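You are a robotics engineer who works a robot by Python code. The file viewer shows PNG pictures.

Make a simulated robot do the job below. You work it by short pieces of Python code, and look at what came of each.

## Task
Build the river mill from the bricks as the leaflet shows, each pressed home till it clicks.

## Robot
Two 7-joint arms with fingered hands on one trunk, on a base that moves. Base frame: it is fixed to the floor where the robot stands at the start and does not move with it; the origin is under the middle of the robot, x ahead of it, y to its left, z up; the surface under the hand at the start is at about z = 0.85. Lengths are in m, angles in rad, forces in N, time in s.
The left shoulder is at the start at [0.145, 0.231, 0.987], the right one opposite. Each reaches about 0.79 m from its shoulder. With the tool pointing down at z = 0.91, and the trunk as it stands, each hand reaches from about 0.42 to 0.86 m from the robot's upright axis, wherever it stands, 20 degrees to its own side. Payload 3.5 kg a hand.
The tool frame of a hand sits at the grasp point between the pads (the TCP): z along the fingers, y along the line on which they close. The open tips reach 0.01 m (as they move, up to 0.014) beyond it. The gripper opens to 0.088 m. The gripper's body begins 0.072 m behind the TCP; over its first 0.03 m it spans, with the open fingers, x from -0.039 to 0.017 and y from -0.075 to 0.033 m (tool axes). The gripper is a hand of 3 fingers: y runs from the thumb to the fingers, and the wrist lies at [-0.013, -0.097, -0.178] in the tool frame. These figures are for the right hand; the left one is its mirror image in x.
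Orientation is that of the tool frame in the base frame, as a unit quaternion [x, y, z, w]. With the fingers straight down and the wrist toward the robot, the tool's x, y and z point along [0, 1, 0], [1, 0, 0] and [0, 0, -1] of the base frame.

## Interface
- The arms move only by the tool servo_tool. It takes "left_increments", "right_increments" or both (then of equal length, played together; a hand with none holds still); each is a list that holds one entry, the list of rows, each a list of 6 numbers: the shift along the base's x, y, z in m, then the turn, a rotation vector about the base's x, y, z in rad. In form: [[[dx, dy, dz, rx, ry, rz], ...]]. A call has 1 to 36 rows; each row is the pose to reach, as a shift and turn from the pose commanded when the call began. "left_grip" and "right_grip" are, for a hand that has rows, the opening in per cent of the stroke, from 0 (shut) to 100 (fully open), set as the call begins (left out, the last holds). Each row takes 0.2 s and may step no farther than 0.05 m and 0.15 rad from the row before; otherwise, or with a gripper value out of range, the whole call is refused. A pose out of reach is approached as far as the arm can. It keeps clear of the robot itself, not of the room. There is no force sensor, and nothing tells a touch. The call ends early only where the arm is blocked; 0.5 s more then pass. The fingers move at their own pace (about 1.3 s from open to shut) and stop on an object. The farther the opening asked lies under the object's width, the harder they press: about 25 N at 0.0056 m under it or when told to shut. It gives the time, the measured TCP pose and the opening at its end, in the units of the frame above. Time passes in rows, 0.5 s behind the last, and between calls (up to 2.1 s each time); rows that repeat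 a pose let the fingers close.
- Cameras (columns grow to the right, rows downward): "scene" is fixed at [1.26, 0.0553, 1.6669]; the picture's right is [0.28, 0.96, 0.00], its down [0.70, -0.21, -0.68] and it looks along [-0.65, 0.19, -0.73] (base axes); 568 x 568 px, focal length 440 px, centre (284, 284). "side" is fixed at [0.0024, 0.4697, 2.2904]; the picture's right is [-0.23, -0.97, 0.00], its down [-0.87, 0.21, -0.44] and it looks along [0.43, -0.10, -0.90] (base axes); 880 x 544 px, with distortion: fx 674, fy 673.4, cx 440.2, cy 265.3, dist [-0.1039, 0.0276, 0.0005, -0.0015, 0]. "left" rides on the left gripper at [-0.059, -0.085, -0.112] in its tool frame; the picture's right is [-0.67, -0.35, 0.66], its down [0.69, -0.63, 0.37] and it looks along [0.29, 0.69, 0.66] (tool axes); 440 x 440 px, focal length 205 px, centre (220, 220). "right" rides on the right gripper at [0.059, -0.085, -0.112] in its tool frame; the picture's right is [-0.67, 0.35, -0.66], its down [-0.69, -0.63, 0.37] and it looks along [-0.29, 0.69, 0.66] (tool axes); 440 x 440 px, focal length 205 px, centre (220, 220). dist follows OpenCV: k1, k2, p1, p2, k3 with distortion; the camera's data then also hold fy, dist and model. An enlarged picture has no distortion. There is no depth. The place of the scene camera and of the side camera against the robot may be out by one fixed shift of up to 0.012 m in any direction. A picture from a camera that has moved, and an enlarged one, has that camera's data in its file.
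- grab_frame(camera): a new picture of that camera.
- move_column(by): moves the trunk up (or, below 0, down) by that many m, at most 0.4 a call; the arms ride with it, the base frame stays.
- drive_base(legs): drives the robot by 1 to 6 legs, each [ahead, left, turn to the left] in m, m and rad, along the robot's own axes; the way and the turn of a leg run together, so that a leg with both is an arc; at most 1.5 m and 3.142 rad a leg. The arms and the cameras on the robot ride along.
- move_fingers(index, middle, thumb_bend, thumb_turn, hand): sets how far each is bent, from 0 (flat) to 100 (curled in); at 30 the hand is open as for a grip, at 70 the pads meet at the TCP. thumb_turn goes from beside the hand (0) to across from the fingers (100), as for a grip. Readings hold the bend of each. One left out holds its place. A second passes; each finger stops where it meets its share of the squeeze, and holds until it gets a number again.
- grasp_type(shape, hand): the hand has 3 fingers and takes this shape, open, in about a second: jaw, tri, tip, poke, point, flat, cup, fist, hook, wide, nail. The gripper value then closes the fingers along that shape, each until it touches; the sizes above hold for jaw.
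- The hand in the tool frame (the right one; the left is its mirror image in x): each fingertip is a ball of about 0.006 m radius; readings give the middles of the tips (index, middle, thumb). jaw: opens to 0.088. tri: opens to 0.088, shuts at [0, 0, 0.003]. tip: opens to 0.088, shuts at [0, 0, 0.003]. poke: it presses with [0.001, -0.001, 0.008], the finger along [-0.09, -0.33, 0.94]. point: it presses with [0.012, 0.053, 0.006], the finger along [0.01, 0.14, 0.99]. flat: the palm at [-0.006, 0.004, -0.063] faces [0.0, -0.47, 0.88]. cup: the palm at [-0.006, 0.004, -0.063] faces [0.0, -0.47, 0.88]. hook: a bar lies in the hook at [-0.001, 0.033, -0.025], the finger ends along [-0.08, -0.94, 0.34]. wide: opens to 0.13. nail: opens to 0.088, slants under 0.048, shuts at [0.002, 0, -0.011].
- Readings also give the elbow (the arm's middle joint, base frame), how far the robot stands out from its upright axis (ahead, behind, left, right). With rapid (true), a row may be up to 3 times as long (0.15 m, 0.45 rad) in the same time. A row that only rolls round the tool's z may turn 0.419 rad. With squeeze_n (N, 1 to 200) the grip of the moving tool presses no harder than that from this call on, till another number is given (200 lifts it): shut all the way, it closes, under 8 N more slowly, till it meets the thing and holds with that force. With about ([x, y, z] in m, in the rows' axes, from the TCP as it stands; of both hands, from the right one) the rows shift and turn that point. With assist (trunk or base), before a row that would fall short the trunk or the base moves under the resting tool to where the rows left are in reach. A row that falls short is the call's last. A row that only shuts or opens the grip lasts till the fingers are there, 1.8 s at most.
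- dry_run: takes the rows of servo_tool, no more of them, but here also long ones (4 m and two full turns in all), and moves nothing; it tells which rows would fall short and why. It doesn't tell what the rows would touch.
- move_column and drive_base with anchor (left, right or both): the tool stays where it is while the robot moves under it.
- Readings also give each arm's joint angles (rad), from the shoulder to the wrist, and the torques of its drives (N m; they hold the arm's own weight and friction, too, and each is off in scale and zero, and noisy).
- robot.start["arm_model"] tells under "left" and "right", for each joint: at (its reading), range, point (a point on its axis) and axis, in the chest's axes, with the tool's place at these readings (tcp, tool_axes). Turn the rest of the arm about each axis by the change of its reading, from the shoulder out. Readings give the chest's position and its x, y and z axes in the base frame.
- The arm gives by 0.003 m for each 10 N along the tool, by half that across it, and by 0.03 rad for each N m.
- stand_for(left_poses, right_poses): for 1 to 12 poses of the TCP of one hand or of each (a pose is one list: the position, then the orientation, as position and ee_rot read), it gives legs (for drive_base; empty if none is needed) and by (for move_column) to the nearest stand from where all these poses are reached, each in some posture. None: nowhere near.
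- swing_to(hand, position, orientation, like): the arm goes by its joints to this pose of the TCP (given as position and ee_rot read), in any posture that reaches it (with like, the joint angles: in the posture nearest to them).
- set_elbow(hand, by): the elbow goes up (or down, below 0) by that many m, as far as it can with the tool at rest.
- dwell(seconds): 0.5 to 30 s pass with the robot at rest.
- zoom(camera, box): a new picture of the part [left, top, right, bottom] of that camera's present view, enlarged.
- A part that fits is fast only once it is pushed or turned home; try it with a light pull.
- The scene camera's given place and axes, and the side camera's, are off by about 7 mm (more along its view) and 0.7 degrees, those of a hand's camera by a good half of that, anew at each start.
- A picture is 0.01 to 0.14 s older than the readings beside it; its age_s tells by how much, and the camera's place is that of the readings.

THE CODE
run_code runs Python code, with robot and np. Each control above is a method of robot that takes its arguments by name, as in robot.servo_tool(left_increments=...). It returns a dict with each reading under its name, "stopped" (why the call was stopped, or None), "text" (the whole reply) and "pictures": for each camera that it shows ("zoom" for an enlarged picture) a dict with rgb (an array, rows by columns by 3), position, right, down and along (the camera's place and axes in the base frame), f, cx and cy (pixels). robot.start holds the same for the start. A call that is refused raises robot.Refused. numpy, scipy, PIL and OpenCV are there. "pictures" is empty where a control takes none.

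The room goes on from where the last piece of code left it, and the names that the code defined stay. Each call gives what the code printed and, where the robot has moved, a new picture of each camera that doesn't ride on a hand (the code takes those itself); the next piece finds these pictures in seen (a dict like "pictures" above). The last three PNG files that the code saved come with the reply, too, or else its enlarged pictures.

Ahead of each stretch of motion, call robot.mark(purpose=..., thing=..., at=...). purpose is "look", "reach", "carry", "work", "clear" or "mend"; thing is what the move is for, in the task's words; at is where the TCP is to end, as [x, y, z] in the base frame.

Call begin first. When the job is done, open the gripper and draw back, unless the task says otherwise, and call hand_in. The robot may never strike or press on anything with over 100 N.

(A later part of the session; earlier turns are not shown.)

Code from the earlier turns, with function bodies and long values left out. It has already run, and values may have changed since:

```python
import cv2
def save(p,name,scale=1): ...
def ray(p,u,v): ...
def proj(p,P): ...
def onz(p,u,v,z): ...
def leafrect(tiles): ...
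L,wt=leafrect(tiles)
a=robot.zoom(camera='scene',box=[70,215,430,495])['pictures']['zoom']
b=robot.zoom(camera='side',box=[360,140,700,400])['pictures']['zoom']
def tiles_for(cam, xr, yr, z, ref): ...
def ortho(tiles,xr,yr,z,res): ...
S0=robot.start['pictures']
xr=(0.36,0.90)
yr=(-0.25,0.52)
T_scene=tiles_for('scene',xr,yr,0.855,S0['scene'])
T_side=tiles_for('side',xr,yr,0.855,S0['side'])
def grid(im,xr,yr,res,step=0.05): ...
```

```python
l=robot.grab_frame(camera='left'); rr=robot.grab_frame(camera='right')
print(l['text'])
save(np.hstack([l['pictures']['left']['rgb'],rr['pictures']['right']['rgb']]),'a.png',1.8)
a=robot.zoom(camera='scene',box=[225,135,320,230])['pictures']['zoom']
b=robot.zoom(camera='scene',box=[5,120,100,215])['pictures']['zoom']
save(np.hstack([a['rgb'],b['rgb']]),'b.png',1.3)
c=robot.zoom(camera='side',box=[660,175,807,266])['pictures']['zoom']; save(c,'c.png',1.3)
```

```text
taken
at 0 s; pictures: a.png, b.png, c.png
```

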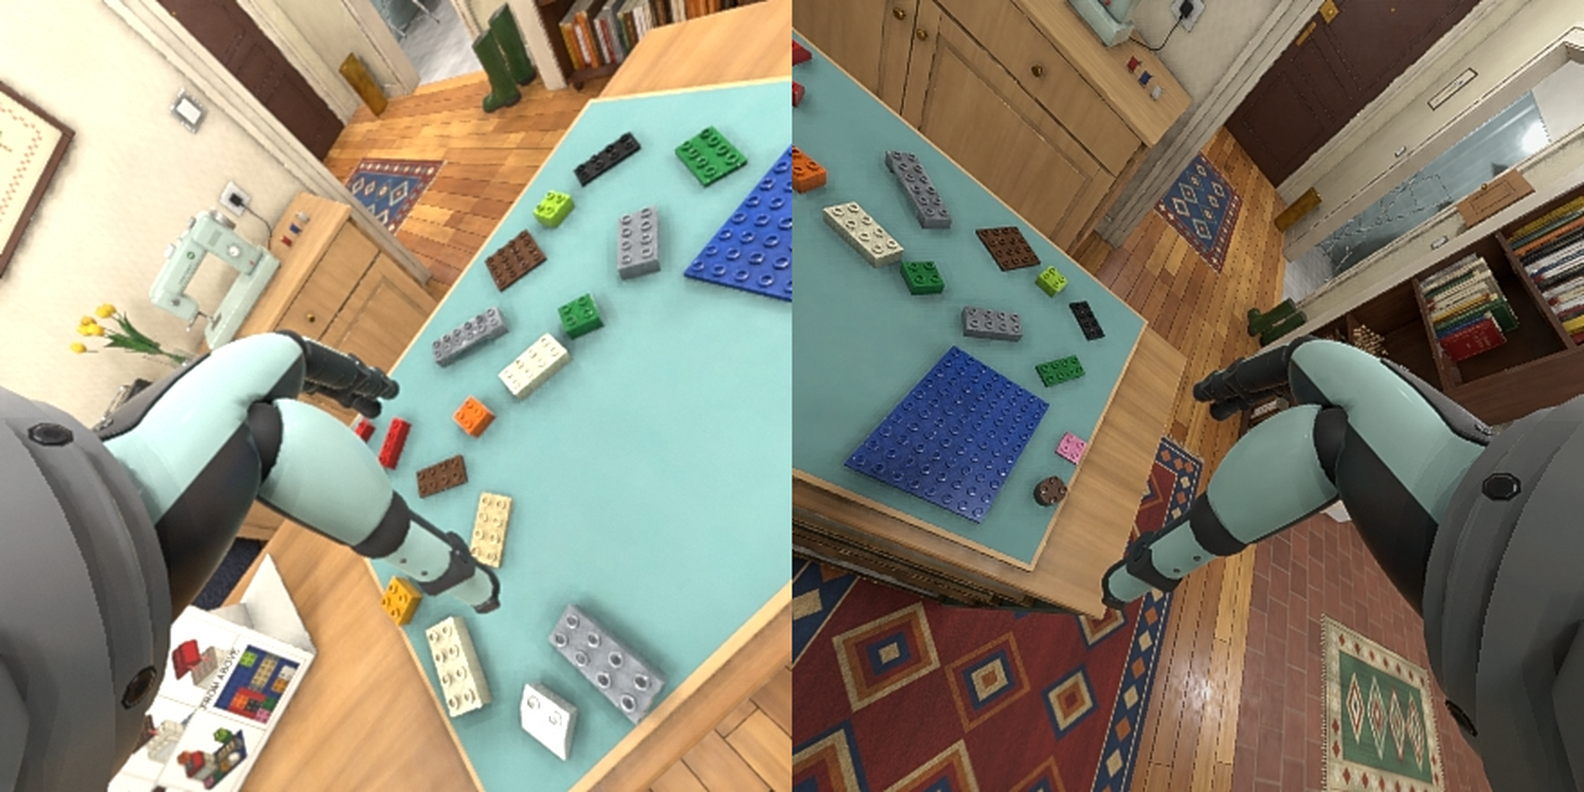

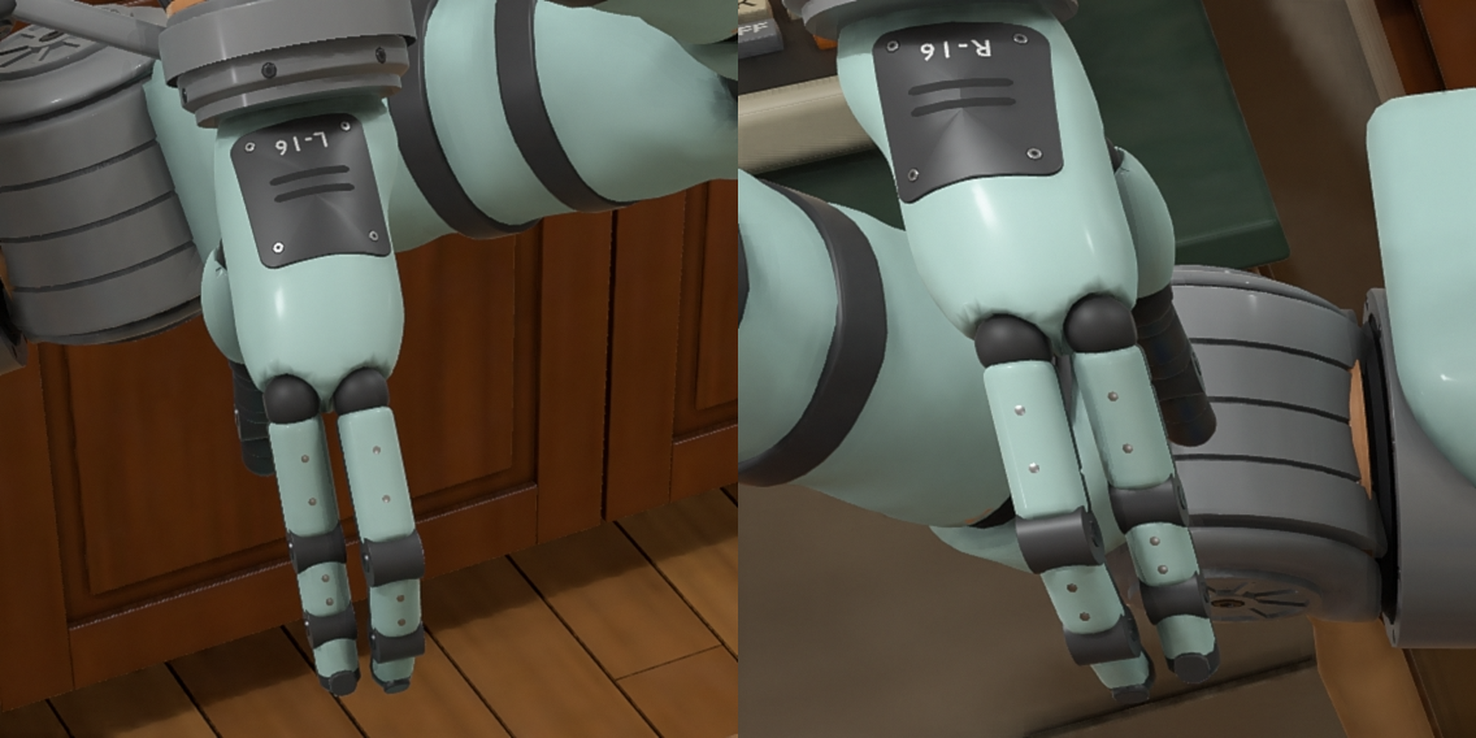

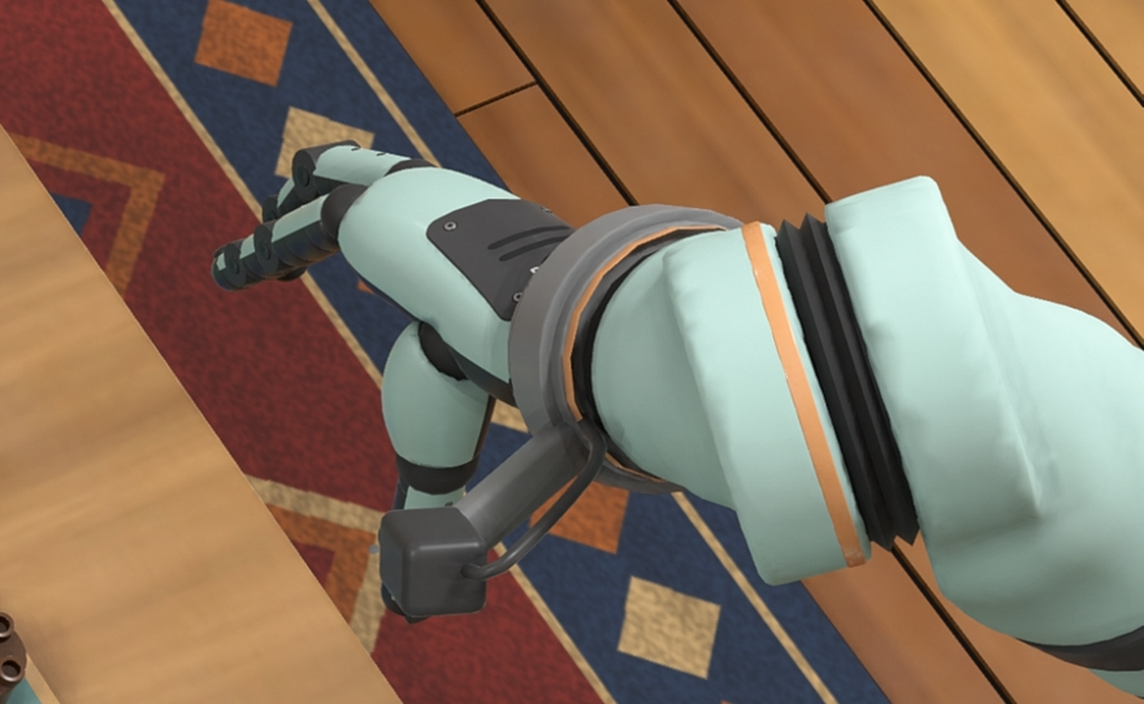

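```python
a=robot.zoom(camera='left',box=[298,330,378,410])['pictures']['zoom']
b=robot.zoom(camera='left',box=[228,335,308,415])['pictures']['zoom']
c=robot.zoom(camera='right',box=[50,200,130,280])['pictures']['zoom']
d=robot.zoom(camera='left',box=[366,90,440,164])['pictures']['zoom']
print(a['rgb'].shape,a['f'])
save(np.vstack([np.hstack([a['rgb'],b['rgb']]),np.hstack([c['rgb'],d['rgb']])]),'a.png',1.5)
a=robot.zoom(camera='scene',box=[325,270,420,365])['pictures']['zoom']
b=robot.zoom(camera='scene',box=[225,305,320,400])['pictures']['zoom']
save(np.hstack([a['rgb'],b['rgb']]),'b.png',1.4)
a=robot.zoom(camera='left',box=[160,175,240,255])['pictures']['zoom']
b=robot.zoom(camera='left',box=[210,275,290,355])['pictures']['zoom']
save(np.hstack([a['rgb'],b['rgb']]),'c.png',1.6)
```

```text
(440, 440, 3) 1127.8
at 0 s; pictures: a.png, b.png, c.png
```

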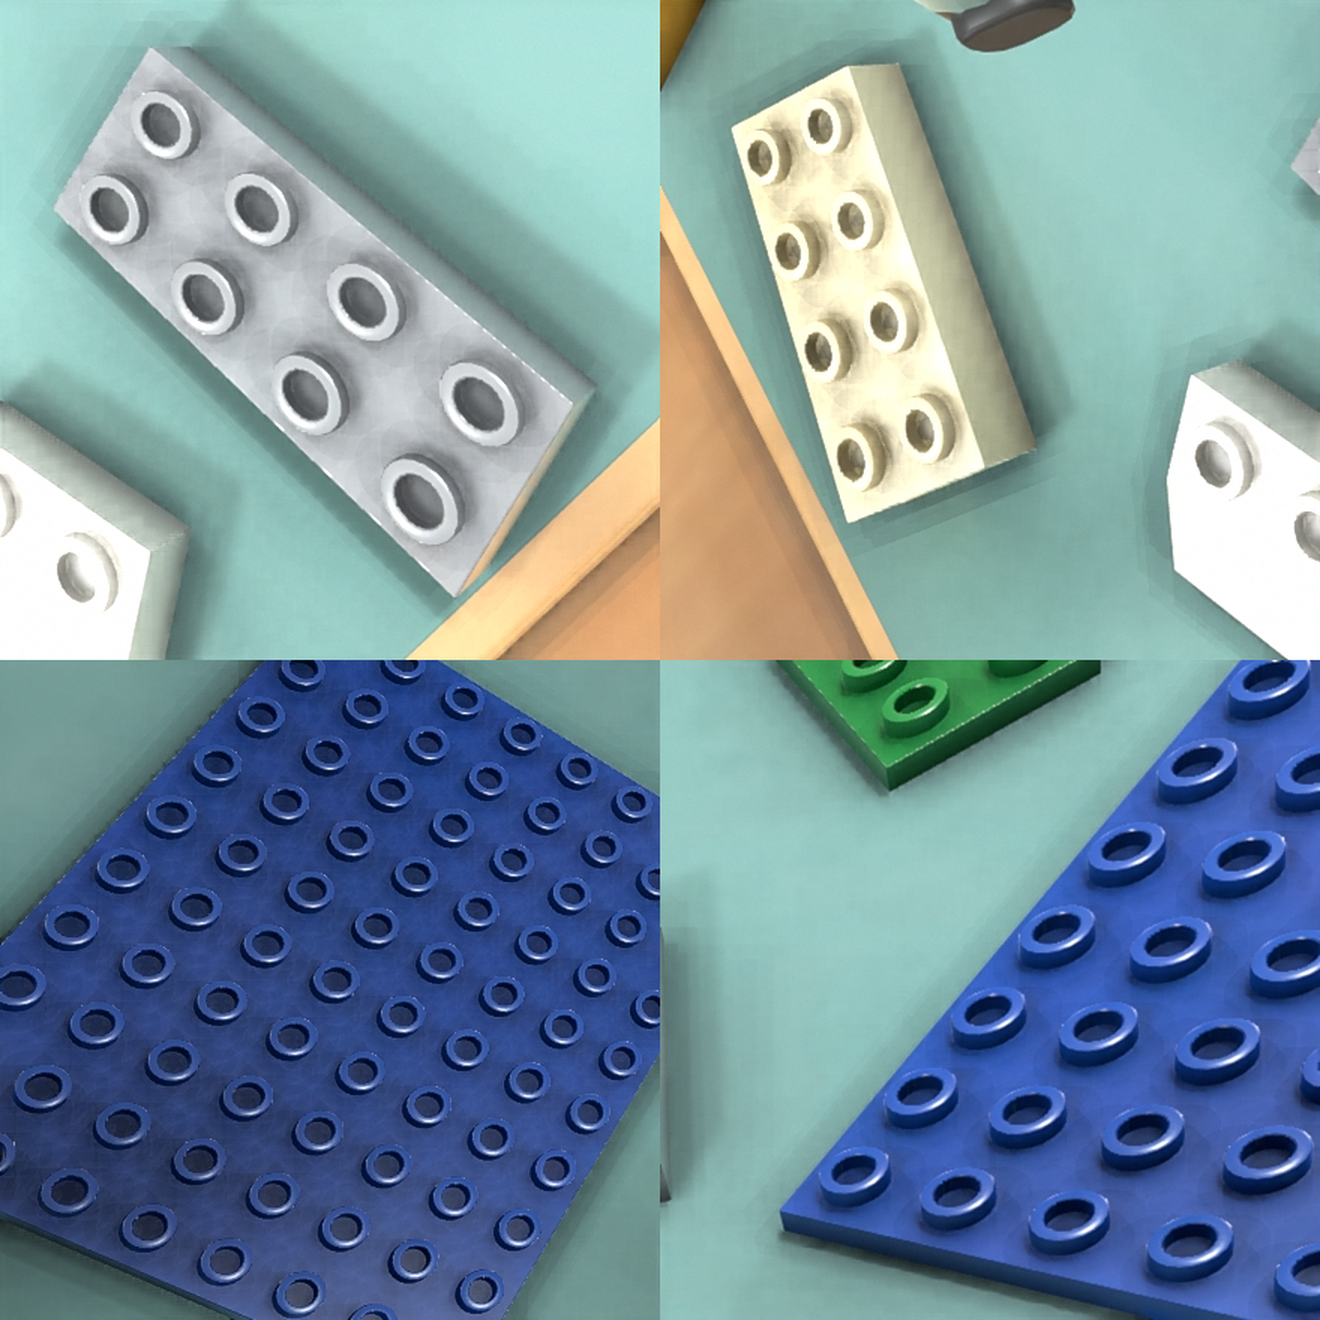

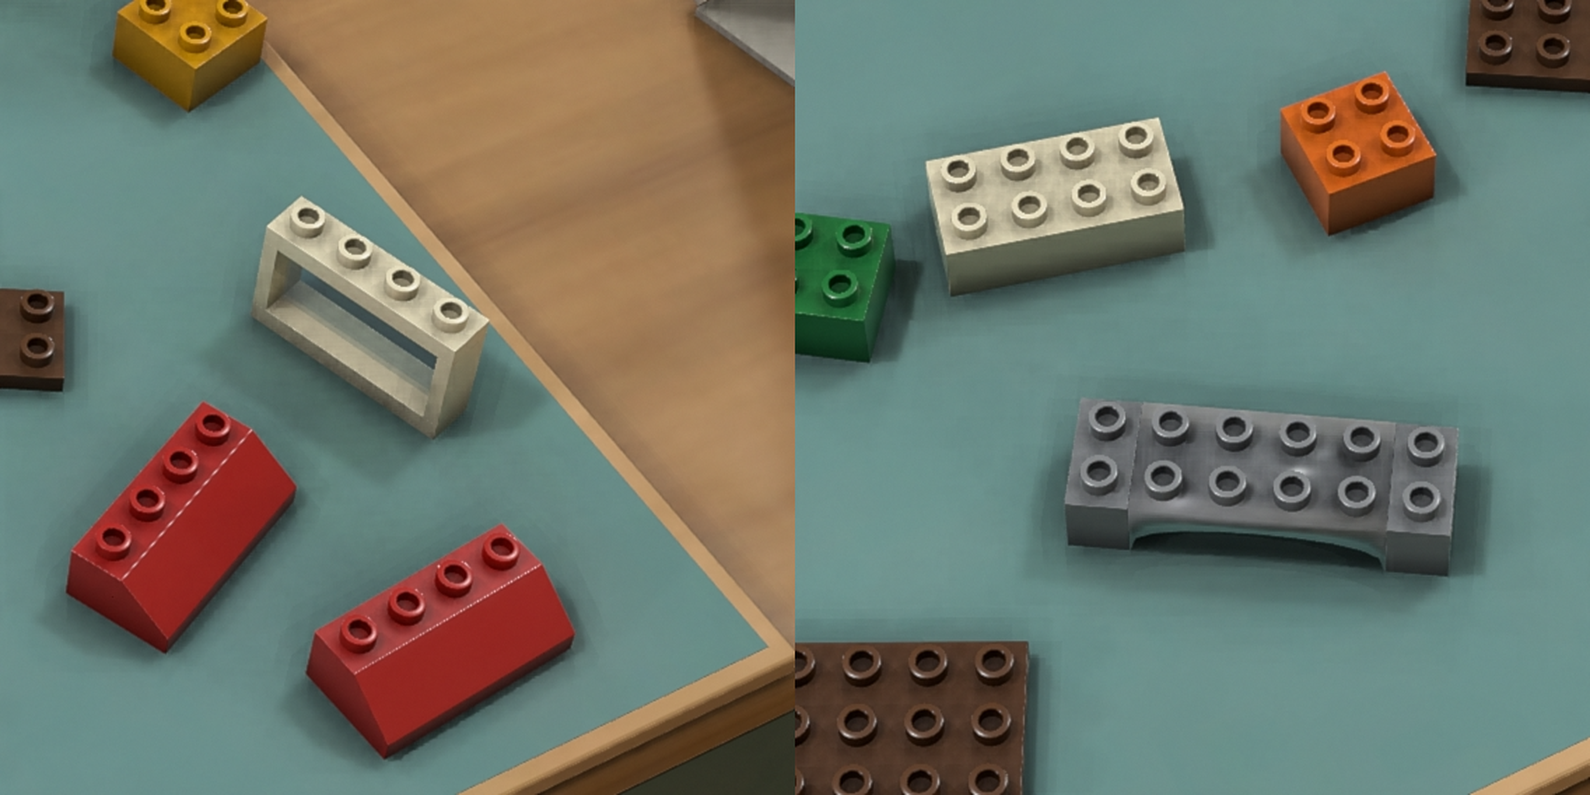

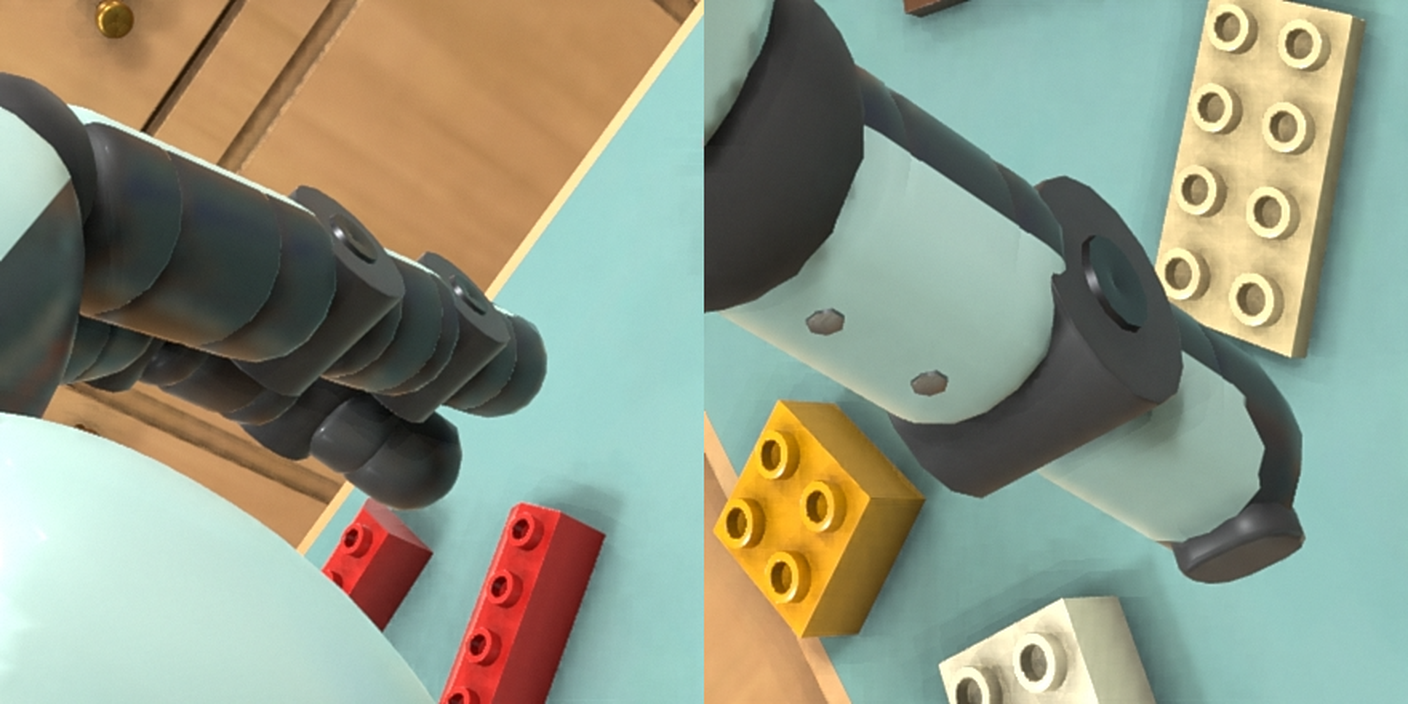

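```python
lib = r'''
import numpy as np, cv2
from scipy.spatial.transform import Rotation as Rot
from scipy.optimize import least_squares
from scipy import ndimage as ndi
def Rz(a): c,s=np.cos(a),np.sin(a); return np.array([[c,-s,0],[s,c,0],[0,0,1.]])
def expm(w): return Rot.from_rotvec(w).as_matrix()
def logm(R): return Rot.from_matrix(R).as_rotvec()
def nomR(p):
    R=np.stack([p['right'],p['down'],p['along']],1); u,s,vt=np.linalg.svd(R); return u@vt
'''
exec(lib)
G=dict(pitch=0.016,hp=0.0064,hs=0.0034,zt=0.85,rin=0.003)
# name: nx, ny, plates high, kind
SPEC=dict(base=(10,8,1,'box'),gplate=(4,2,1,'box'),bplate=(4,2,1,'box'),gray1=(4,2,3,'box'),gray2=(4,2,3,'box'),pink=(2,2,1,'box'),amber=(2,2,3,'box'),
 white=(2,2,3,'slope'),arch=(6,2,3,'arch'),tan=(4,2,1,'box'),window=(4,1,6,'box'),cream1=(4,2,3,'box'),cream2=(4,2,3,'box'),big=(4,4,1,'box'),
 red1=(4,2,3,'slope'),red2=(4,2,3,'slope'),black=(4,2,1,'box'),orange=(2,2,3,'box'),lime=(2,2,3,'box'),green=(2,2,3,'box'),round=(2,2,3,'round'))
def studs_ij(n):
    nx,ny,h,k=SPEC[n]
    return np.array([(i-(nx-1)/2,j-(ny-1)/2) for i in range(nx) for j in range(ny) if not(k=='slope' and j==0)])  # slopes fall toward local -y
def studs_local(n,g=None):
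    g=g or G; ij=studs_ij(n); return np.c_[ij*g['pitch'],np.full(len(ij),SPEC[n][2]*g['hp']+g['hs'])]
CAL={c:np.zeros(6) for c in ['scene','side','left','right']}
def campose(view,cal=None,dv=None):
    c=(cal or CAL)[view['cam']]; R=view['R0']; p=view['p0']
    dv=view.get('dv',np.zeros(6)) if dv is None else dv
    return p+R@c[:3]+dv[:3], expm(dv[3:])@R@expm(c[3:])
def mkview(cam,tiles):
    return dict(cam=cam,R0=nomR(tiles[0]),p0=np.array(tiles[0]['position'],float),tiles=list(tiles),dv=np.zeros(6))
def nproj(view,P,pose=None):
    p,R=pose or campose(view); d=(np.asarray(P)-p)@R; return d[...,:2]/d[...,2:3]
def vray(view,xy):
    p,R=campose(view); d=R@np.array([xy[0],xy[1],1.]); return p,d/np.linalg.norm(d)
def vonz(view,xy,z):
    p,d=vray(view,xy); return p+d*(z-p[2])/d[2]
Vsc=mkview('scene',T_scene); Vsi=mkview('side',T_side)
def o2n(view,u,v): # from my first ortho pictures
    P=np.array([0.90-v*0.0005,0.52-u*0.0005,0.86]); return nproj(view,P,(view['p0'],view['R0']))
picks=dict(base=[(1302,795),(1021,549)],gplate=[(1213,429),(1222,326)],bplate=[(352,483),(433,548)],gray1=[(996,493),(1040,397)],gray2=[(510,996),(444,914)],
pink=[(1395,554),(1358,527)],amber=[(188,719),(143,701)],white=[(370,987),(351,961)],arch=[(576,244),(718,336)],tan=[(409,723),(459,634)],window=[(167,531),(117,441)],
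cream1=[(659,479),(756,515)],cream2=[(249,913),(226,811)],big=[(902,240),(834,119)],red1=[(161,280),(258,253)],red2=[(278,404),(359,346)],black=[(1126,131),(1202,202)],
orange=[(554,499),(517,471)],lime=[(1031,202),(995,170)],green=[(851,502),(835,459)],round=[(1420,713),(1391,676)])
POSE={}
for n,(a,b) in picks.items():
    sl=studs_local(n); z=G['zt']+sl[0,2]
    A=vonz(Vsc,o2n(Vsc,*a),z); B=vonz(Vsc,o2n(Vsc,*b),z); d=B-A; dl=sl[-1]-sl[0]
    yaw=np.arctan2(d[1],d[0])-np.arctan2(dl[1],dl[0]); c=(A+B)/2-Rz(yaw)@((sl[-1]+sl[0])/2)
    POSE[n]=np.array([c[0],c[1],yaw]); print(n,POSE[n].round(3),np.degrees(yaw).round(1),(np.linalg.norm(d)/np.linalg.norm(dl)).round(3))
```

```text
base [ 0.564 -0.061  0.191] 10.9 1.024
gplate [ 0.711 -0.089 -0.409] -23.4 1.022
bplate [ 0.642  0.324 -2.569] -147.2 1.027
gray1 [ 0.687  0.012 -0.752] -43.1 1.027
gray2 [0.436 0.278 0.356] 20.4 1.024
pink [ 0.63  -0.168  0.155] 8.9 1.012
amber [0.556 0.431 0.405] 23.2 1.054
white [0.431 0.329 0.631] 36.2 0.991
arch [ 0.763  0.194 -2.343] -134.2 1.021
tan [ 0.561  0.303 -0.834] -47.8 1.009
window [0.681 0.433 0.507] 29.1 1.03
cream1 [ 0.661  0.165 -2.248] -128.8 1.006
cream2 [ 0.481  0.396 -0.1  ] -5.7 1.017
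big [ 0.81   0.086 -0.273] -15.7 1.023
red1 [ 0.767  0.407 -1.299] -74.4 1.032
red2 [ 0.715  0.351 -0.949] -54.4 1.022
black [ 0.817 -0.062 -2.644] -151.5 1.028
orange [0.667 0.249 0.138] 7.9 1.009
lime [0.814 0.014 0.059] 3.4 1.048
green [ 0.669  0.098 -0.429] -24.6 0.998
round [ 0.564 -0.179 -0.121] -6.9 1.023
at 0 s; pictures: none, as the robot has not moved
```

```python
picks.update(bplate=[(341,513),(444,518)],arch=[(564,274),(730,306)],cream1=[(657,511),(757,483)],black=[(1112,161),(1216,172)],
 red1=picks['red1'][::-1],red2=picks['red2'][::-1],white=picks['white'][::-1])
for n,(a,b) in picks.items():
    sl=studs_local(n); z=G['zt']+sl[0,2]
    A=vonz(Vsc,o2n(Vsc,*a),z); B=vonz(Vsc,o2n(Vsc,*b),z); d=B-A; dl=sl[-1]-sl[0]
    yaw=np.arctan2(d[1],d[0])-np.arctan2(dl[1],dl[0]); c=(A+B)/2-Rz(yaw)@((sl[-1]+sl[0])/2)
    POSE[n]=np.array([c[0],c[1],yaw])
def tray_T(n,pose=None,g=None):
    g=g or G; q=POSE[n] if pose is None else pose
    return np.array([q[0],q[1],g['zt']]),Rz(q[2])
def sample(view,xy,tile=None):
    # xy normalized coords (...,2); picks the best tile containing them
    best=None
    for t in ([tile] if tile is not None else view['tiles']):
        u=t['cx']+t['f']*xy[...,0]-0.5; v=t['cy']+t['f']*xy[...,1]-0.5; h,w=t['rgb'].shape[:2]
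        m=min(u.min(),v.min(),w-1-u.max(),h-1-v.max())
        sc=(m>0)*1e6+ (t['f'] if m>0 else 0)+min(m,50)
        if best is None or sc>best[0]: best=(sc,t,u,v,m)
    _,t,u,v,m=best
    if m<0: return None
    if 'g' not in t: t['g']=t['rgb'].astype(np.float32)
    return cv2.remap(t['g'],u.astype(np.float32),v.astype(np.float32),cv2.INTER_CUBIC)
RES=0.00015
def _ring(rin):
    k=int((rin+0.0013)/RES); yy,xx=np.mgrid[-k:k+1,-k:k+1]*RES; r=np.hypot(xx,yy)+1e-9
    w=np.exp(-((r-rin)/0.00022)**2); w/=w.sum(); return (w*xx/r).astype(np.float32),(w*yy/r).astype(np.float32)
def find_stud(view,P,R,search=0.002,dbg=None):
    rin=G['rin']; k=int((search+rin+0.0016)/RES); yy,xx=np.mgrid[-k:k+1,-k:k+1]*RES
    Q=P+xx[...,None]*R[:,0]+yy[...,None]*R[:,1]
    pose=campose(view)
    if (P-pose[0])@pose[1][:,2]<0.02: return None
    im=sample(view,nproj(view,Q,pose))
    if im is None: return None
    I=np.log(np.clip(im,0,255).mean(-1)+12); I=ndi.gaussian_filter(I,1.0)
    gy,gx=np.gradient(I); m=np.hypot(gx,gy); s=np.percentile(m,80)+0.004
    gx=gx/(m+s); gy=gy/(m+s)
    kx,ky=_ring(rin); S=cv2.filter2D(gx,-1,kx)+cv2.filter2D(gy,-1,ky)
    S[np.hypot(xx,yy)>search]=-1; iy,ix=np.unravel_index(S.argmax(),S.shape); sc=S[iy,ix]
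    c=np.array([ix,iy],float)
    th=np.linspace(0,2*np.pi,48,endpoint=False); dr=np.linspace(-0.0006,0.0006,25); U=np.c_[np.cos(th),np.sin(th)]
    for it in range(2):
        pts=c+U[:,None,:]*((rin+dr)/RES)[None,:,None]
        v=ndi.map_coordinates(I,[pts[...,1],pts[...,0]],order=1,mode='nearest'); g=np.gradient(v,axis=1)
        g=np.clip(g,0,None)*np.exp(-(dr/0.0005)**2); gm=g.max(1); ww=np.clip(g-0.6*gm[:,None],0,None)
        e=(ww*dr).sum(1)/(ww.sum(1)+1e-9); w0=np.clip(gm/(np.median(gm)+1e-9),0,1)
        A=np.c_[U,np.ones(48)]; w=w0.copy()
        for j in range(4):
            x=np.linalg.lstsq(np.vstack([A*w[:,None],[[0,0,0.5]]]),np.r_[e*w,0],rcond=None)[0]; res=e-A@x; w=w0/np.sqrt(1+(res/0.0001)**2)
        c=c+x[:2]/RES
    off=(c-k)*RES; Pn=P+off[0]*R[:,0]+off[1]*R[:,1]
    if dbg is not None:
        d=cv2.resize(np.clip(im,0,255).astype(np.uint8),None,fx=2,fy=2); cv2.circle(d,(int((c[0]*2+0.5)*16),int((c[1]*2+0.5)*16)),int((rin+x[2])/RES*2*16),(255,0,0),1,cv2.LINE_AA,4); cv2.putText(d,'%.2f'%sc,(2,12),0,0.4,(255,255,0)); dbg.append(d)
    return dict(xy=nproj(view,Pn,pose),score=sc,off=off,r=rin+x[2],rms=np.median(np.abs(res)),dist=np.linalg.norm(P-pose[0]))
def montage(ims,cols=10):
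    h=max(i.shape[0] for i in ims); w=max(i.shape[1] for i in ims); rows=-(-len(ims)//cols); M=np.zeros((rows*h,cols*w,3),np.uint8)
    for k,i in enumerate(ims): M[k//cols*h:k//cols*h+i.shape[0],k%cols*w:k%cols*w+i.shape[1]]=i
    return M
dbg=[]
for n in SPEC:
    t,R=tray_T(n); sl=studs_local(n); out=[find_stud(Vsc,t+R@s,R,0.003,dbg if k<3 else None) for k,s in enumerate(sl)]
    out=[o for o in out if o]
    print(n,len(out),np.round([np.median([o[k] for o in out]) for k in ['score','r','rms']],5),min(o['score'] for o in out).round(2))
save(montage(dbg,9),'a.png',0.8)
```

```text
base 80 [6.4907e-01 2.9000e-03 2.0000e-05] 0.61
gplate 8 [7.1066e-01 2.9300e-03 2.0000e-05] 0.66
bplate 8 [6.5724e-01 2.9100e-03 2.0000e-05] 0.63
gray1 8 [7.324e-01 2.930e-03 2.000e-05] 0.7
gray2 8 [6.8284e-01 2.9100e-03 2.0000e-05] 0.63
pink 4 [6.9042e-01 2.9300e-03 2.0000e-05] 0.68
amber 4 [6.7936e-01 2.9300e-03 3.0000e-05] 0.66
white 2 [6.7415e-01 2.9200e-03 2.0000e-05] 0.64
arch 12 [7.2096e-01 2.9400e-03 2.0000e-05] 0.69
tan 8 [6.6299e-01 2.9200e-03 2.0000e-05] 0.62
window 4 [6.9564e-01 2.9300e-03 2.0000e-05] 0.65
cream1 8 [7.0258e-01 2.9400e-03 2.0000e-05] 0.64
cream2 8 [6.5694e-01 2.9100e-03 3.0000e-05] 0.61
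big 16 [6.7667e-01 2.9400e-03 2.0000e-05] 0.63
red1 4 [6.8166e-01 2.9600e-03 2.0000e-05] 0.67
red2 4 [6.964e-01 2.940e-03 2.000e-05] 0.68
black 8 [6.378e-01 3.010e-03 4.000e-05] 0.58
orange 4 [7.1156e-01 2.9400e-03 2.0000e-05] 0.69
lime 4 [7.5257e-01 2.9600e-03 2.0000e-05] 0.74
green 4 [7.0249e-01 2.9200e-03 2.0000e-05] 0.65
round 4 [6.335e-01 2.900e-03 3.000e-05] 0.6
at 0 s; pictures: a.png
```

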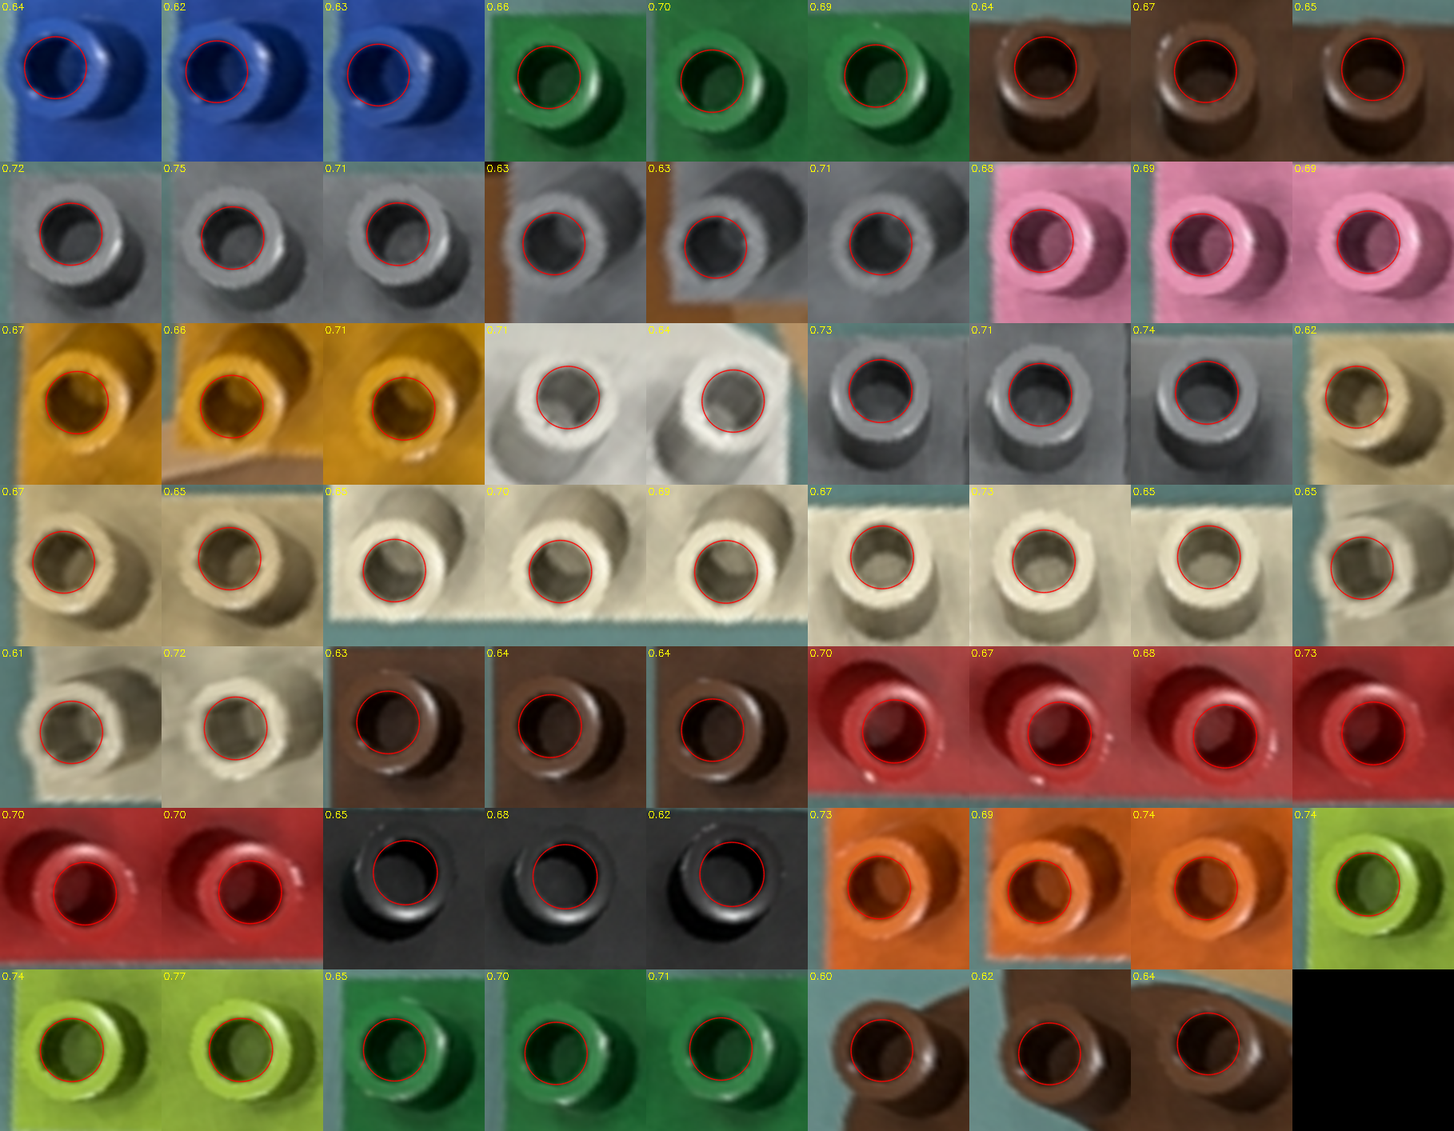

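```python
G['rin']=0.00287
PAR={}; PRI={}
def addpar(k,x0,sig):
    PAR[k]=np.array(x0,float); PRI[k]=(np.array(x0,float),np.array(sig,float)*np.ones(len(x0)))
for c in ['scene','side']: addpar(('cal',c),np.zeros(6),[0.009]*3+[0.009]*3)
for c in ['left','right']: addpar(('cal',c),np.zeros(6),[0.003]*3+[0.005]*3)
addpar('G',[0.016,0.0064,0.0034,0.855],[0.0002,0.0002,0.0002,0.02])
for n in SPEC: addpar(('tray',n,0),POSE[n],[1,1,10])
VIEWS=[]; OBS=[]
def regview(v,sig=None):
    v['id']=len(VIEWS); VIEWS.append(v)
    if sig is None: sig=[1e-6]*6 if v['cam'] in('scene','side') else [0.0003]*3+[0.001]*3
    addpar(('dv',v['id']),np.zeros(6),sig); return v
def campose(view,P=None):
    P=P or PAR; c=P[('cal',view['cam'])]; R=view['R0']; dv=P[('dv',view['id'])]
    return view['p0']+R@c[:3]+dv[:3], rod(dv[3:])@R@rod(c[3:])
def rod(w): return cv2.Rodrigues(np.asarray(w,float))[0]
def gd(P): g=P['G']; return dict(pitch=g[0],hp=g[1],hs=g[2],zt=g[3])
def inst_T(inst,view=None,P=None):
    # inst: ('tray',name,epoch) | ('on',name,base_epoch) | ('hand',name,epoch) | ('free',name,epoch)
    P=P or PAR; g=gd(P)
    if inst[0]=='tray': q=P[inst]; return np.array([q[0],q[1],g['zt']]),Rz(q[2])
    if inst[0]=='free': q=P[inst]; return q[:3],rod([q[3],q[4],0])@Rz(q[5])
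    if inst[0]=='on':
        t,R=inst_T(('tray','base',inst[2]),None,P); a,b,lev,rot=PLACE[inst[1]]
        return t+R@np.array([a*g['pitch'],b*g['pitch'],(lev+1)*g['hp']]),R@Rz(rot)
    if inst[0]=='hand':
        q=P[inst]; tp,tR=view['tool'][HELD[inst][0]]
        if view['cam']==HELD[inst][0]: dv=P[('dv',view['id'])]; tR=rod(dv[3:])@tR; tp=view['p0']+dv[:3]+rod(dv[3:])@(tp-view['p0'])
        return tp+tR@q[:3], tR@rod(q[3:])@HELD[inst][1]
def inst_keys(inst): return [('tray','base',inst[2])] if inst[0]=='on' else [inst]
def gres(o,P):
    v=VIEWS[o['view']]; t,R=inst_T(o['inst'],v,P); X=t+studs_local(o['inst'][1],gd(P))[o['idx']]@R.T
    return ((nproj(v,X,campose(v,P))-o['xy'])/o['sig'][:,None]).ravel()
def solve(obs=None,free=None,iters=6,verbose=False,cov=False):
    obs=OBS if obs is None else obs
    keys=[]
    def okeys(o): return [('cal',VIEWS[o['view']]['cam']),('dv',o['view']),'G']+inst_keys(o['inst'])
    for o in obs:
        for k in okeys(o):
            if k not in keys and (free is None or free(k)): keys.append(k)
    off={}; N=0
    for k in keys: off[k]=N; N+=len(PAR[k])
    for it in range(iters):
        Hs=np.zeros((N,N)); b=np.zeros(N); tot=[]
        for o in obs:
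            r0=gres(o,PAR); e=np.hypot(r0[::2],r0[1::2]); w=np.repeat(1/(1+(e/3)**2) if it>0 else 1/np.sqrt(1+(e/3)**2),2); tot+=list(e)
            cols=[]; J=[]
            for k in okeys(o):
                if k not in off: continue
                for i in range(len(PAR[k])):
                    if PRI[k][1][i]<2e-6: continue
                    PAR[k][i]+=1e-6; J.append((gres(o,PAR)-r0)/1e-6); PAR[k][i]-=1e-6; cols.append(off[k]+i)
            if not J: continue
            J=np.array(J); Hs[np.ix_(cols,cols)]+=(J*w)@J.T; b[cols]+=(J*w)@r0
        for k in keys:
            m,s=PRI[k]; ii=np.arange(off[k],off[k]+len(m)); Hs[ii,ii]+=1/s**2; b[ii]+=(PAR[k]-m)/s**2
        dx=-np.linalg.solve(Hs,b)
        for k in keys: PAR[k]+=dx[off[k]:off[k]+len(PAR[k])]
        if verbose: print(it,'median',np.median(tot).round(2),'p90',np.percentile(tot,90).round(2),np.abs(dx).max())
        if np.abs(dx).max()<3e-6: break
    G.update(gd(PAR))
    C=np.linalg.inv(Hs); return {k:np.sqrt(np.diag(C)[off[k]:off[k]+len(PAR[k])]) for k in keys}
def detect(view,inst,search=0.0015,minscore=0.5,dbg=None,only=None):
    t,R=inst_T(inst,view); sl=studs_local(inst[1]); idx=[];xy=[];sig=[];offs=[]
    for k,s in enumerate(sl):
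        if only is not None and k not in only: continue
        d=[] if dbg is not None else None
        o=find_stud(view,t+R@s,R,search,d)
        if o and o['score']>minscore and abs(o['r']-G['rin'])<0.0003 and o['rms']<0.00008:
            idx.append(k); xy.append(o['xy']); offs.append(o['off']); sig.append(max(0.00007/o['dist'],0.25/max(t_['f'] for t_ in view['tiles'])))
            if dbg is not None: dbg+=d
    if not idx: return None
    return dict(view=view['id'],inst=inst,idx=np.array(idx),xy=np.array(xy),sig=np.array(sig),off=np.array(offs))
regview(Vsc); regview(Vsi)
for n in SPEC:
    o=detect(Vsc,('tray',n,0),0.003); OBS.append(o)
def handtiles(cam,boxes): return [robot.zoom(camera=cam,box=[int(x) for x in b])['pictures']['zoom'] for b in boxes]
Vl=regview(mkview('left',handtiles('left',[[u,v,u+88,v+88] for u in (200,276,352) for v in (50,126,202,278,352)])))
Vr=regview(mkview('right',handtiles('right',[[u,v,u+88,v+88] for u in (0,50,100) for v in (70,140,210)])))
def manual(view,n,xys,sig):
    t,R=tray_T(n,PAR[('tray',n,0)]); X=t+studs_local(n)@R.T; pr=nproj(view,X); xys=np.array(xys)
    c=pr.mean(0)-xys.mean(0) if len(xys)>=4 else 0
    idx=[np.linalg.norm(pr-c-x,axis=1).argmin() for x in xys]
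    return dict(view=view['id'],inst=('tray',n,0),idx=np.array(idx),xy=xys,sig=np.full(len(idx),sig))
hn=lambda u,v:((u-220)/205.1,(v-220)/205.1)
M=[manual(Vsi,'base',[o2n(Vsi,*q) for q in [(1114,823),(1337,782),(1283,497),(1060,539)]],5e-4),
 manual(Vsi,'bplate',[o2n(Vsi,*q) for q in [(401,471),(391,501),(481,536),(492,506)]],5e-4),
 manual(Vsi,'big',[o2n(Vsi,*q) for q in [(878,117),(970,143),(943,236),(851,210)]],5e-4),
 manual(Vl,'gray2',[hn(298+u/660*80,330+v/660*80) for u,v in [(167,123),(113,208),(422,497),(481,401)]],2e-3),
 manual(Vl,'cream2',[hn(228+u/660*80,335+v/660*80) for u,v in [(162,123),(103,155),(196,457),(265,426)]],2e-3),
 manual(Vl,'tan',[hn(210+(u-704)/704*80,275+v/704*80) for u,v in [(1231,31),(1303,44),(1256,299),(1182,272)]],2e-3),
 manual(Vr,'base',[hn(*q) for q in [(36.1,257.2),(101.7,283.9),(138.3,225),(90.6,197.2)]],8e-3)]
for m in M: print(m['inst'],m['idx'])
sd=solve(OBS+M,verbose=True)
for c in CAL: print(c,PAR[('cal',c)].round(4))
print(PAR['G'])
```

```text
('tray', 'base', 0) [ 7  0 72 79]
('tray', 'bplate', 0) [1 0 6 7]
('tray', 'big', 0) [15 12  0  3]
('tray', 'gray2', 0) [6 7 1 0]
('tray', 'cream2', 0) [6 7 1 0]
('tray', 'tan', 0) [7 6 0 1]
('tray', 'base', 0) [ 7  0 72 79]
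Traceback (most recent call last):
  File "code10", line 96, in <module>
    sd=solve(OBS+M,verbose=True)
  File "code10", line 41, in solve
    for k in okeys(o):
             ~~~~~^^^
  File "code10", line 39, in okeys
    def okeys(o): return [('cal',VIEWS[o['view']]['cam']),('dv',o['view']),'G']+inst_keys(o['inst'])
                                       ~^^^^^^^^
TypeError: 'NoneType' object is not subscriptable
at 0 s; pictures: 075_zoom.png, 076_zoom.png, 077_zoom.png
```

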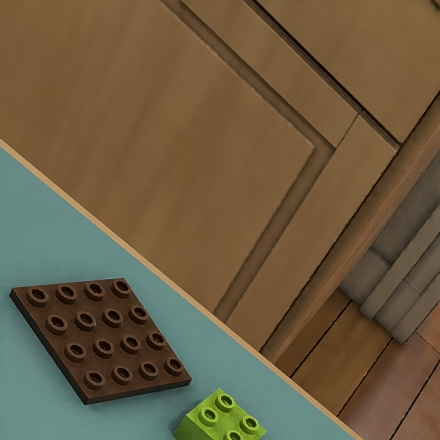

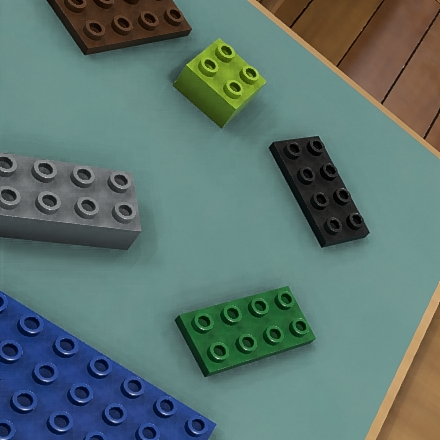

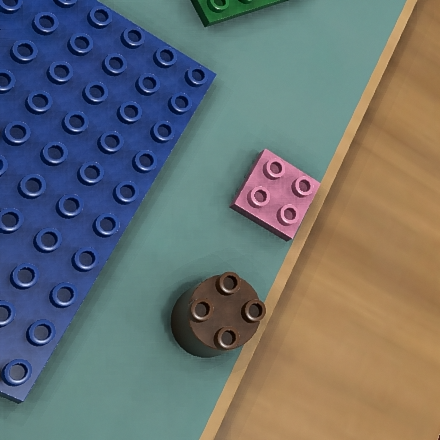

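```python
PAR['G'][3]=0.85
OBS=[detect(Vsc,('tray',n,0),0.003) for n in SPEC]
print([len(o['idx']) for o in OBS])
sd=solve(OBS+M,verbose=True)
for c in CAL: print(c,PAR[('cal',c)].round(4))
print(PAR['G'])
for rep,s in enumerate([0.003,0.0015]):
    OBS=[o for v in VIEWS for n in SPEC for o in [detect(v,('tray',n,0),s)] if o]
    sd=solve(OBS,verbose=True)
    for c in CAL: print(c,PAR[('cal',c)].round(4),sd[('cal',c)].round(4),sum(len(o['idx']) for o in OBS if VIEWS[o['view']]['cam']==c))
    print(PAR['G'],sd['G'])
save(np.zeros((8,8,3)),'a.png')
```

```text
[80, 8, 8, 8, 8, 4, 4, 2, 12, 8, 4, 8, 8, 16, 4, 4, 8, 4, 4, 4, 4]
0 median 9.15 p90 18.69 0.03710538017614925
1 median 0.4 p90 0.77 0.004435453228412679
2 median 0.25 p90 0.54 8.738361602706217e-05
3 median 0.25 p90 0.54 1.2839132161582043e-06
scene [-0.0019  0.0121  0.0092  0.0012 -0.0009 -0.0011]
side [-0.0038  0.006  -0.0017  0.0033 -0.0089 -0.0041]
left [-0.0001 -0.0018 -0.0008  0.0018  0.0023 -0.0002]
right [-0.0004 -0.0008 -0.0009  0.0006 -0.0011  0.001 ]
[0.01609793 0.00643706 0.00339937 0.84870561]
0 median 4.65 p90 31.27 0.007569263624321052
1 median 0.34 p90 0.77 0.0008754918695257853
2 median 0.33 p90 0.74 8.269180507248028e-05
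3 median 0.33 p90 0.74 2.3444212264880384e-05
4 median 0.33 p90 0.74 5.510710891050393e-06
5 median 0.33 p90 0.74 1.2095743603812449e-06
scene [-0.0016  0.0121  0.0075  0.0015 -0.0004 -0.0005] [0.0033 0.0027 0.0045 0.0002 0.002  0.0021] 210
side [ 0.0037  0.0103 -0.0028  0.0067 -0.014  -0.0029] [0.003  0.0022 0.0059 0.0002 0.0013 0.0026] 190
left [-0.0001 -0.0024  0.0001  0.0018  0.0018  0.0023] [0.002  0.0021 0.0021 0.0021 0.0014 0.0021] 127
right [-0.001  -0.0012 -0.0017 -0.0002 -0.0037  0.001 ] [0.0021 0.0021 0.0021 0.0022 0.0016 0.0021] 84
[0.01610491 0.00645284 0.00339949 0.84991242] [8.11995050e-05 3.35834526e-05 1.99990239e-04 3.09130550e-03]
0 median 0.31 p90 0.87 0.0009371286380233095
1 median 0.28 p90 0.67 5.9325724815829506e-05
2 median 0.28 p90 0.67 6.326984802138941e-06
3 median 0.28 p90 0.67 1.36411821958209e-06
scene [-0.0016  0.0119  0.0077  0.0015 -0.0003 -0.0005] [0.0033 0.0027 0.0045 0.0002 0.002  0.0021] 210
side [ 0.0036  0.0104 -0.0027  0.0066 -0.0139 -0.0028] [0.003  0.0022 0.0059 0.0002 0.0013 0.0026] 187
left [-0.0002 -0.0023  0.      0.0018  0.0019  0.0024] [0.002  0.0021 0.0021 0.0021 0.0014 0.0021] 125
right [-0.0008 -0.0012 -0.0016 -0.0003 -0.0047  0.0014] [0.0021 0.0021 0.0021 0.0021 0.0014 0.0021] 139
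[0.01610224 0.00645272 0.0033995  0.84997607] [8.11741407e-05 3.35083683e-05 1.99990238e-04 3.08933310e-03]
at 0 s; pictures: a.png
```

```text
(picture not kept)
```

```python
def edges_local(n):
    nx,ny,h,k=SPEC[n]; a=nx*G['pitch']/2-0.0001; b=ny*G['pitch']/2-0.0001; H=h*G['hp']; E=[]
    if k=='round':
        th=np.linspace(0,2*np.pi,25)
        for z in (0,H): E+=[((a*np.cos(t0),a*np.sin(t0),z),(a*np.cos(t1),a*np.sin(t1),z)) for t0,t1 in zip(th[:-1],th[1:])]
        return np.array(E)
    prof=[(-b,0),(b,0),(b,H),(-b,H)] if k!='slope' else [(-b,0),(b,0),(b,H),(0,H),(-b,G['hp'])]
    for i,(y,z) in enumerate(prof):
        y2,z2=prof[(i+1)%len(prof)]; E+=[((-a,y,z),(a,y,z)),((-a,y,z),(-a,y2,z2)),((a,y,z),(a,y2,z2))]
    return np.array(E)
def overlay(view,tile,items,scale=2,tips=None):
    im=cv2.resize(np.asarray(tile['rgb']).astype(np.uint8),None,fx=scale,fy=scale,interpolation=cv2.INTER_CUBIC)
    pose=campose(view)
    def px(X): xy=nproj(view,X,pose); return np.clip((np.stack([tile['cx']+tile['f']*xy[...,0],tile['cy']+tile['f']*xy[...,1]],-1)*scale-0.5)*16,-1e6,1e6).round().astype(int)
    for it in items:
        if isinstance(it[1],str): n=it[1]; t,R=inst_T(it,view); col=(255,255,0)
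        else: n,(t,R),col=it
        if (t-pose[0])@pose[1][:,2]<0.05: continue
        for e in px(t+edges_local(n)@R.T): cv2.line(im,tuple(map(int,e[0])),tuple(map(int,e[1])),col,1,cv2.LINE_AA,4)
        for s in px(t+studs_local(n)@R.T): cv2.circle(im,tuple(map(int,s)),24,col,-1,cv2.LINE_AA,4)
    for c in (tips if tips is not None else []):
        d=c-pose[0]; dn=d/np.linalg.norm(d); u=np.cross(dn,[0,0,1.]); u/=np.linalg.norm(u); w=np.cross(dn,u); th=np.linspace(0,2*np.pi,40)
        cv2.polylines(im,[px(c+0.006*(np.cos(th)[:,None]*u+np.sin(th)[:,None]*w)).astype(np.int32)],True,(255,0,255),1,cv2.LINE_AA,4)
    return im
al=[('tray',n,0) for n in SPEC]
a=robot.zoom(camera='scene',box=[325,270,420,365])['pictures']['zoom']
b=robot.zoom(camera='scene',box=[255,225,350,320])['pictures']['zoom']
save(np.hstack([overlay(Vsc,a,al,1.5),overlay(Vsc,b,al,1.5)]),'a.png')
def toolpose(rd,h): return np.array(rd[h+'_position']),Rot.from_quat(rd[h+'_ee_rot']).as_matrix()
tp,tR=toolpose(robot.start,'left'); tips=tp+np.array(robot.start['left_fingertips'])@tR.T
a=robot.zoom(camera='left',box=[250,310,360,420])['pictures']['zoom']
b=robot.zoom(camera='left',box=[180,180,260,260])['pictures']['zoom']
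save(np.hstack([overlay(Vl,a,al,2,tips),overlay(Vl,b,al,2,tips)]),'b.png')
for n in SPEC: q=PAR[('tray',n,0)]; print(n,q[:2].round(4),np.degrees(q[2]).round(1))
```

```text
base [ 0.576  -0.0615] 11.0
gplate [ 0.721  -0.0888] -23.8
bplate [0.6528 0.3173] -110.6
gray1 [0.6973 0.0098] -43.0
gray2 [0.4498 0.272 ] 20.6
pink [ 0.6411 -0.1672] 9.3
amber [0.5685 0.4229] 25.3
white [0.4357 0.3349] -142.8
arch [0.7722 0.1898] -111.8
tan [0.5723 0.2972] -47.7
window [0.6917 0.425 ] 29.2
cream1 [0.672  0.1606] -92.8
cream2 [0.495  0.3882] -6.0
big [0.8185 0.0834] -15.9
red1 [0.7908 0.4045] 106.5
red2 [0.7375 0.3535] 125.2
black [ 0.8245 -0.0625] -114.0
orange [0.6776 0.2436] 8.1
lime [0.823  0.0124] 4.6
green [0.68   0.0951] -24.7
round [ 0.577  -0.1777] -8.9
at 0 s; pictures: a.png, b.png
```

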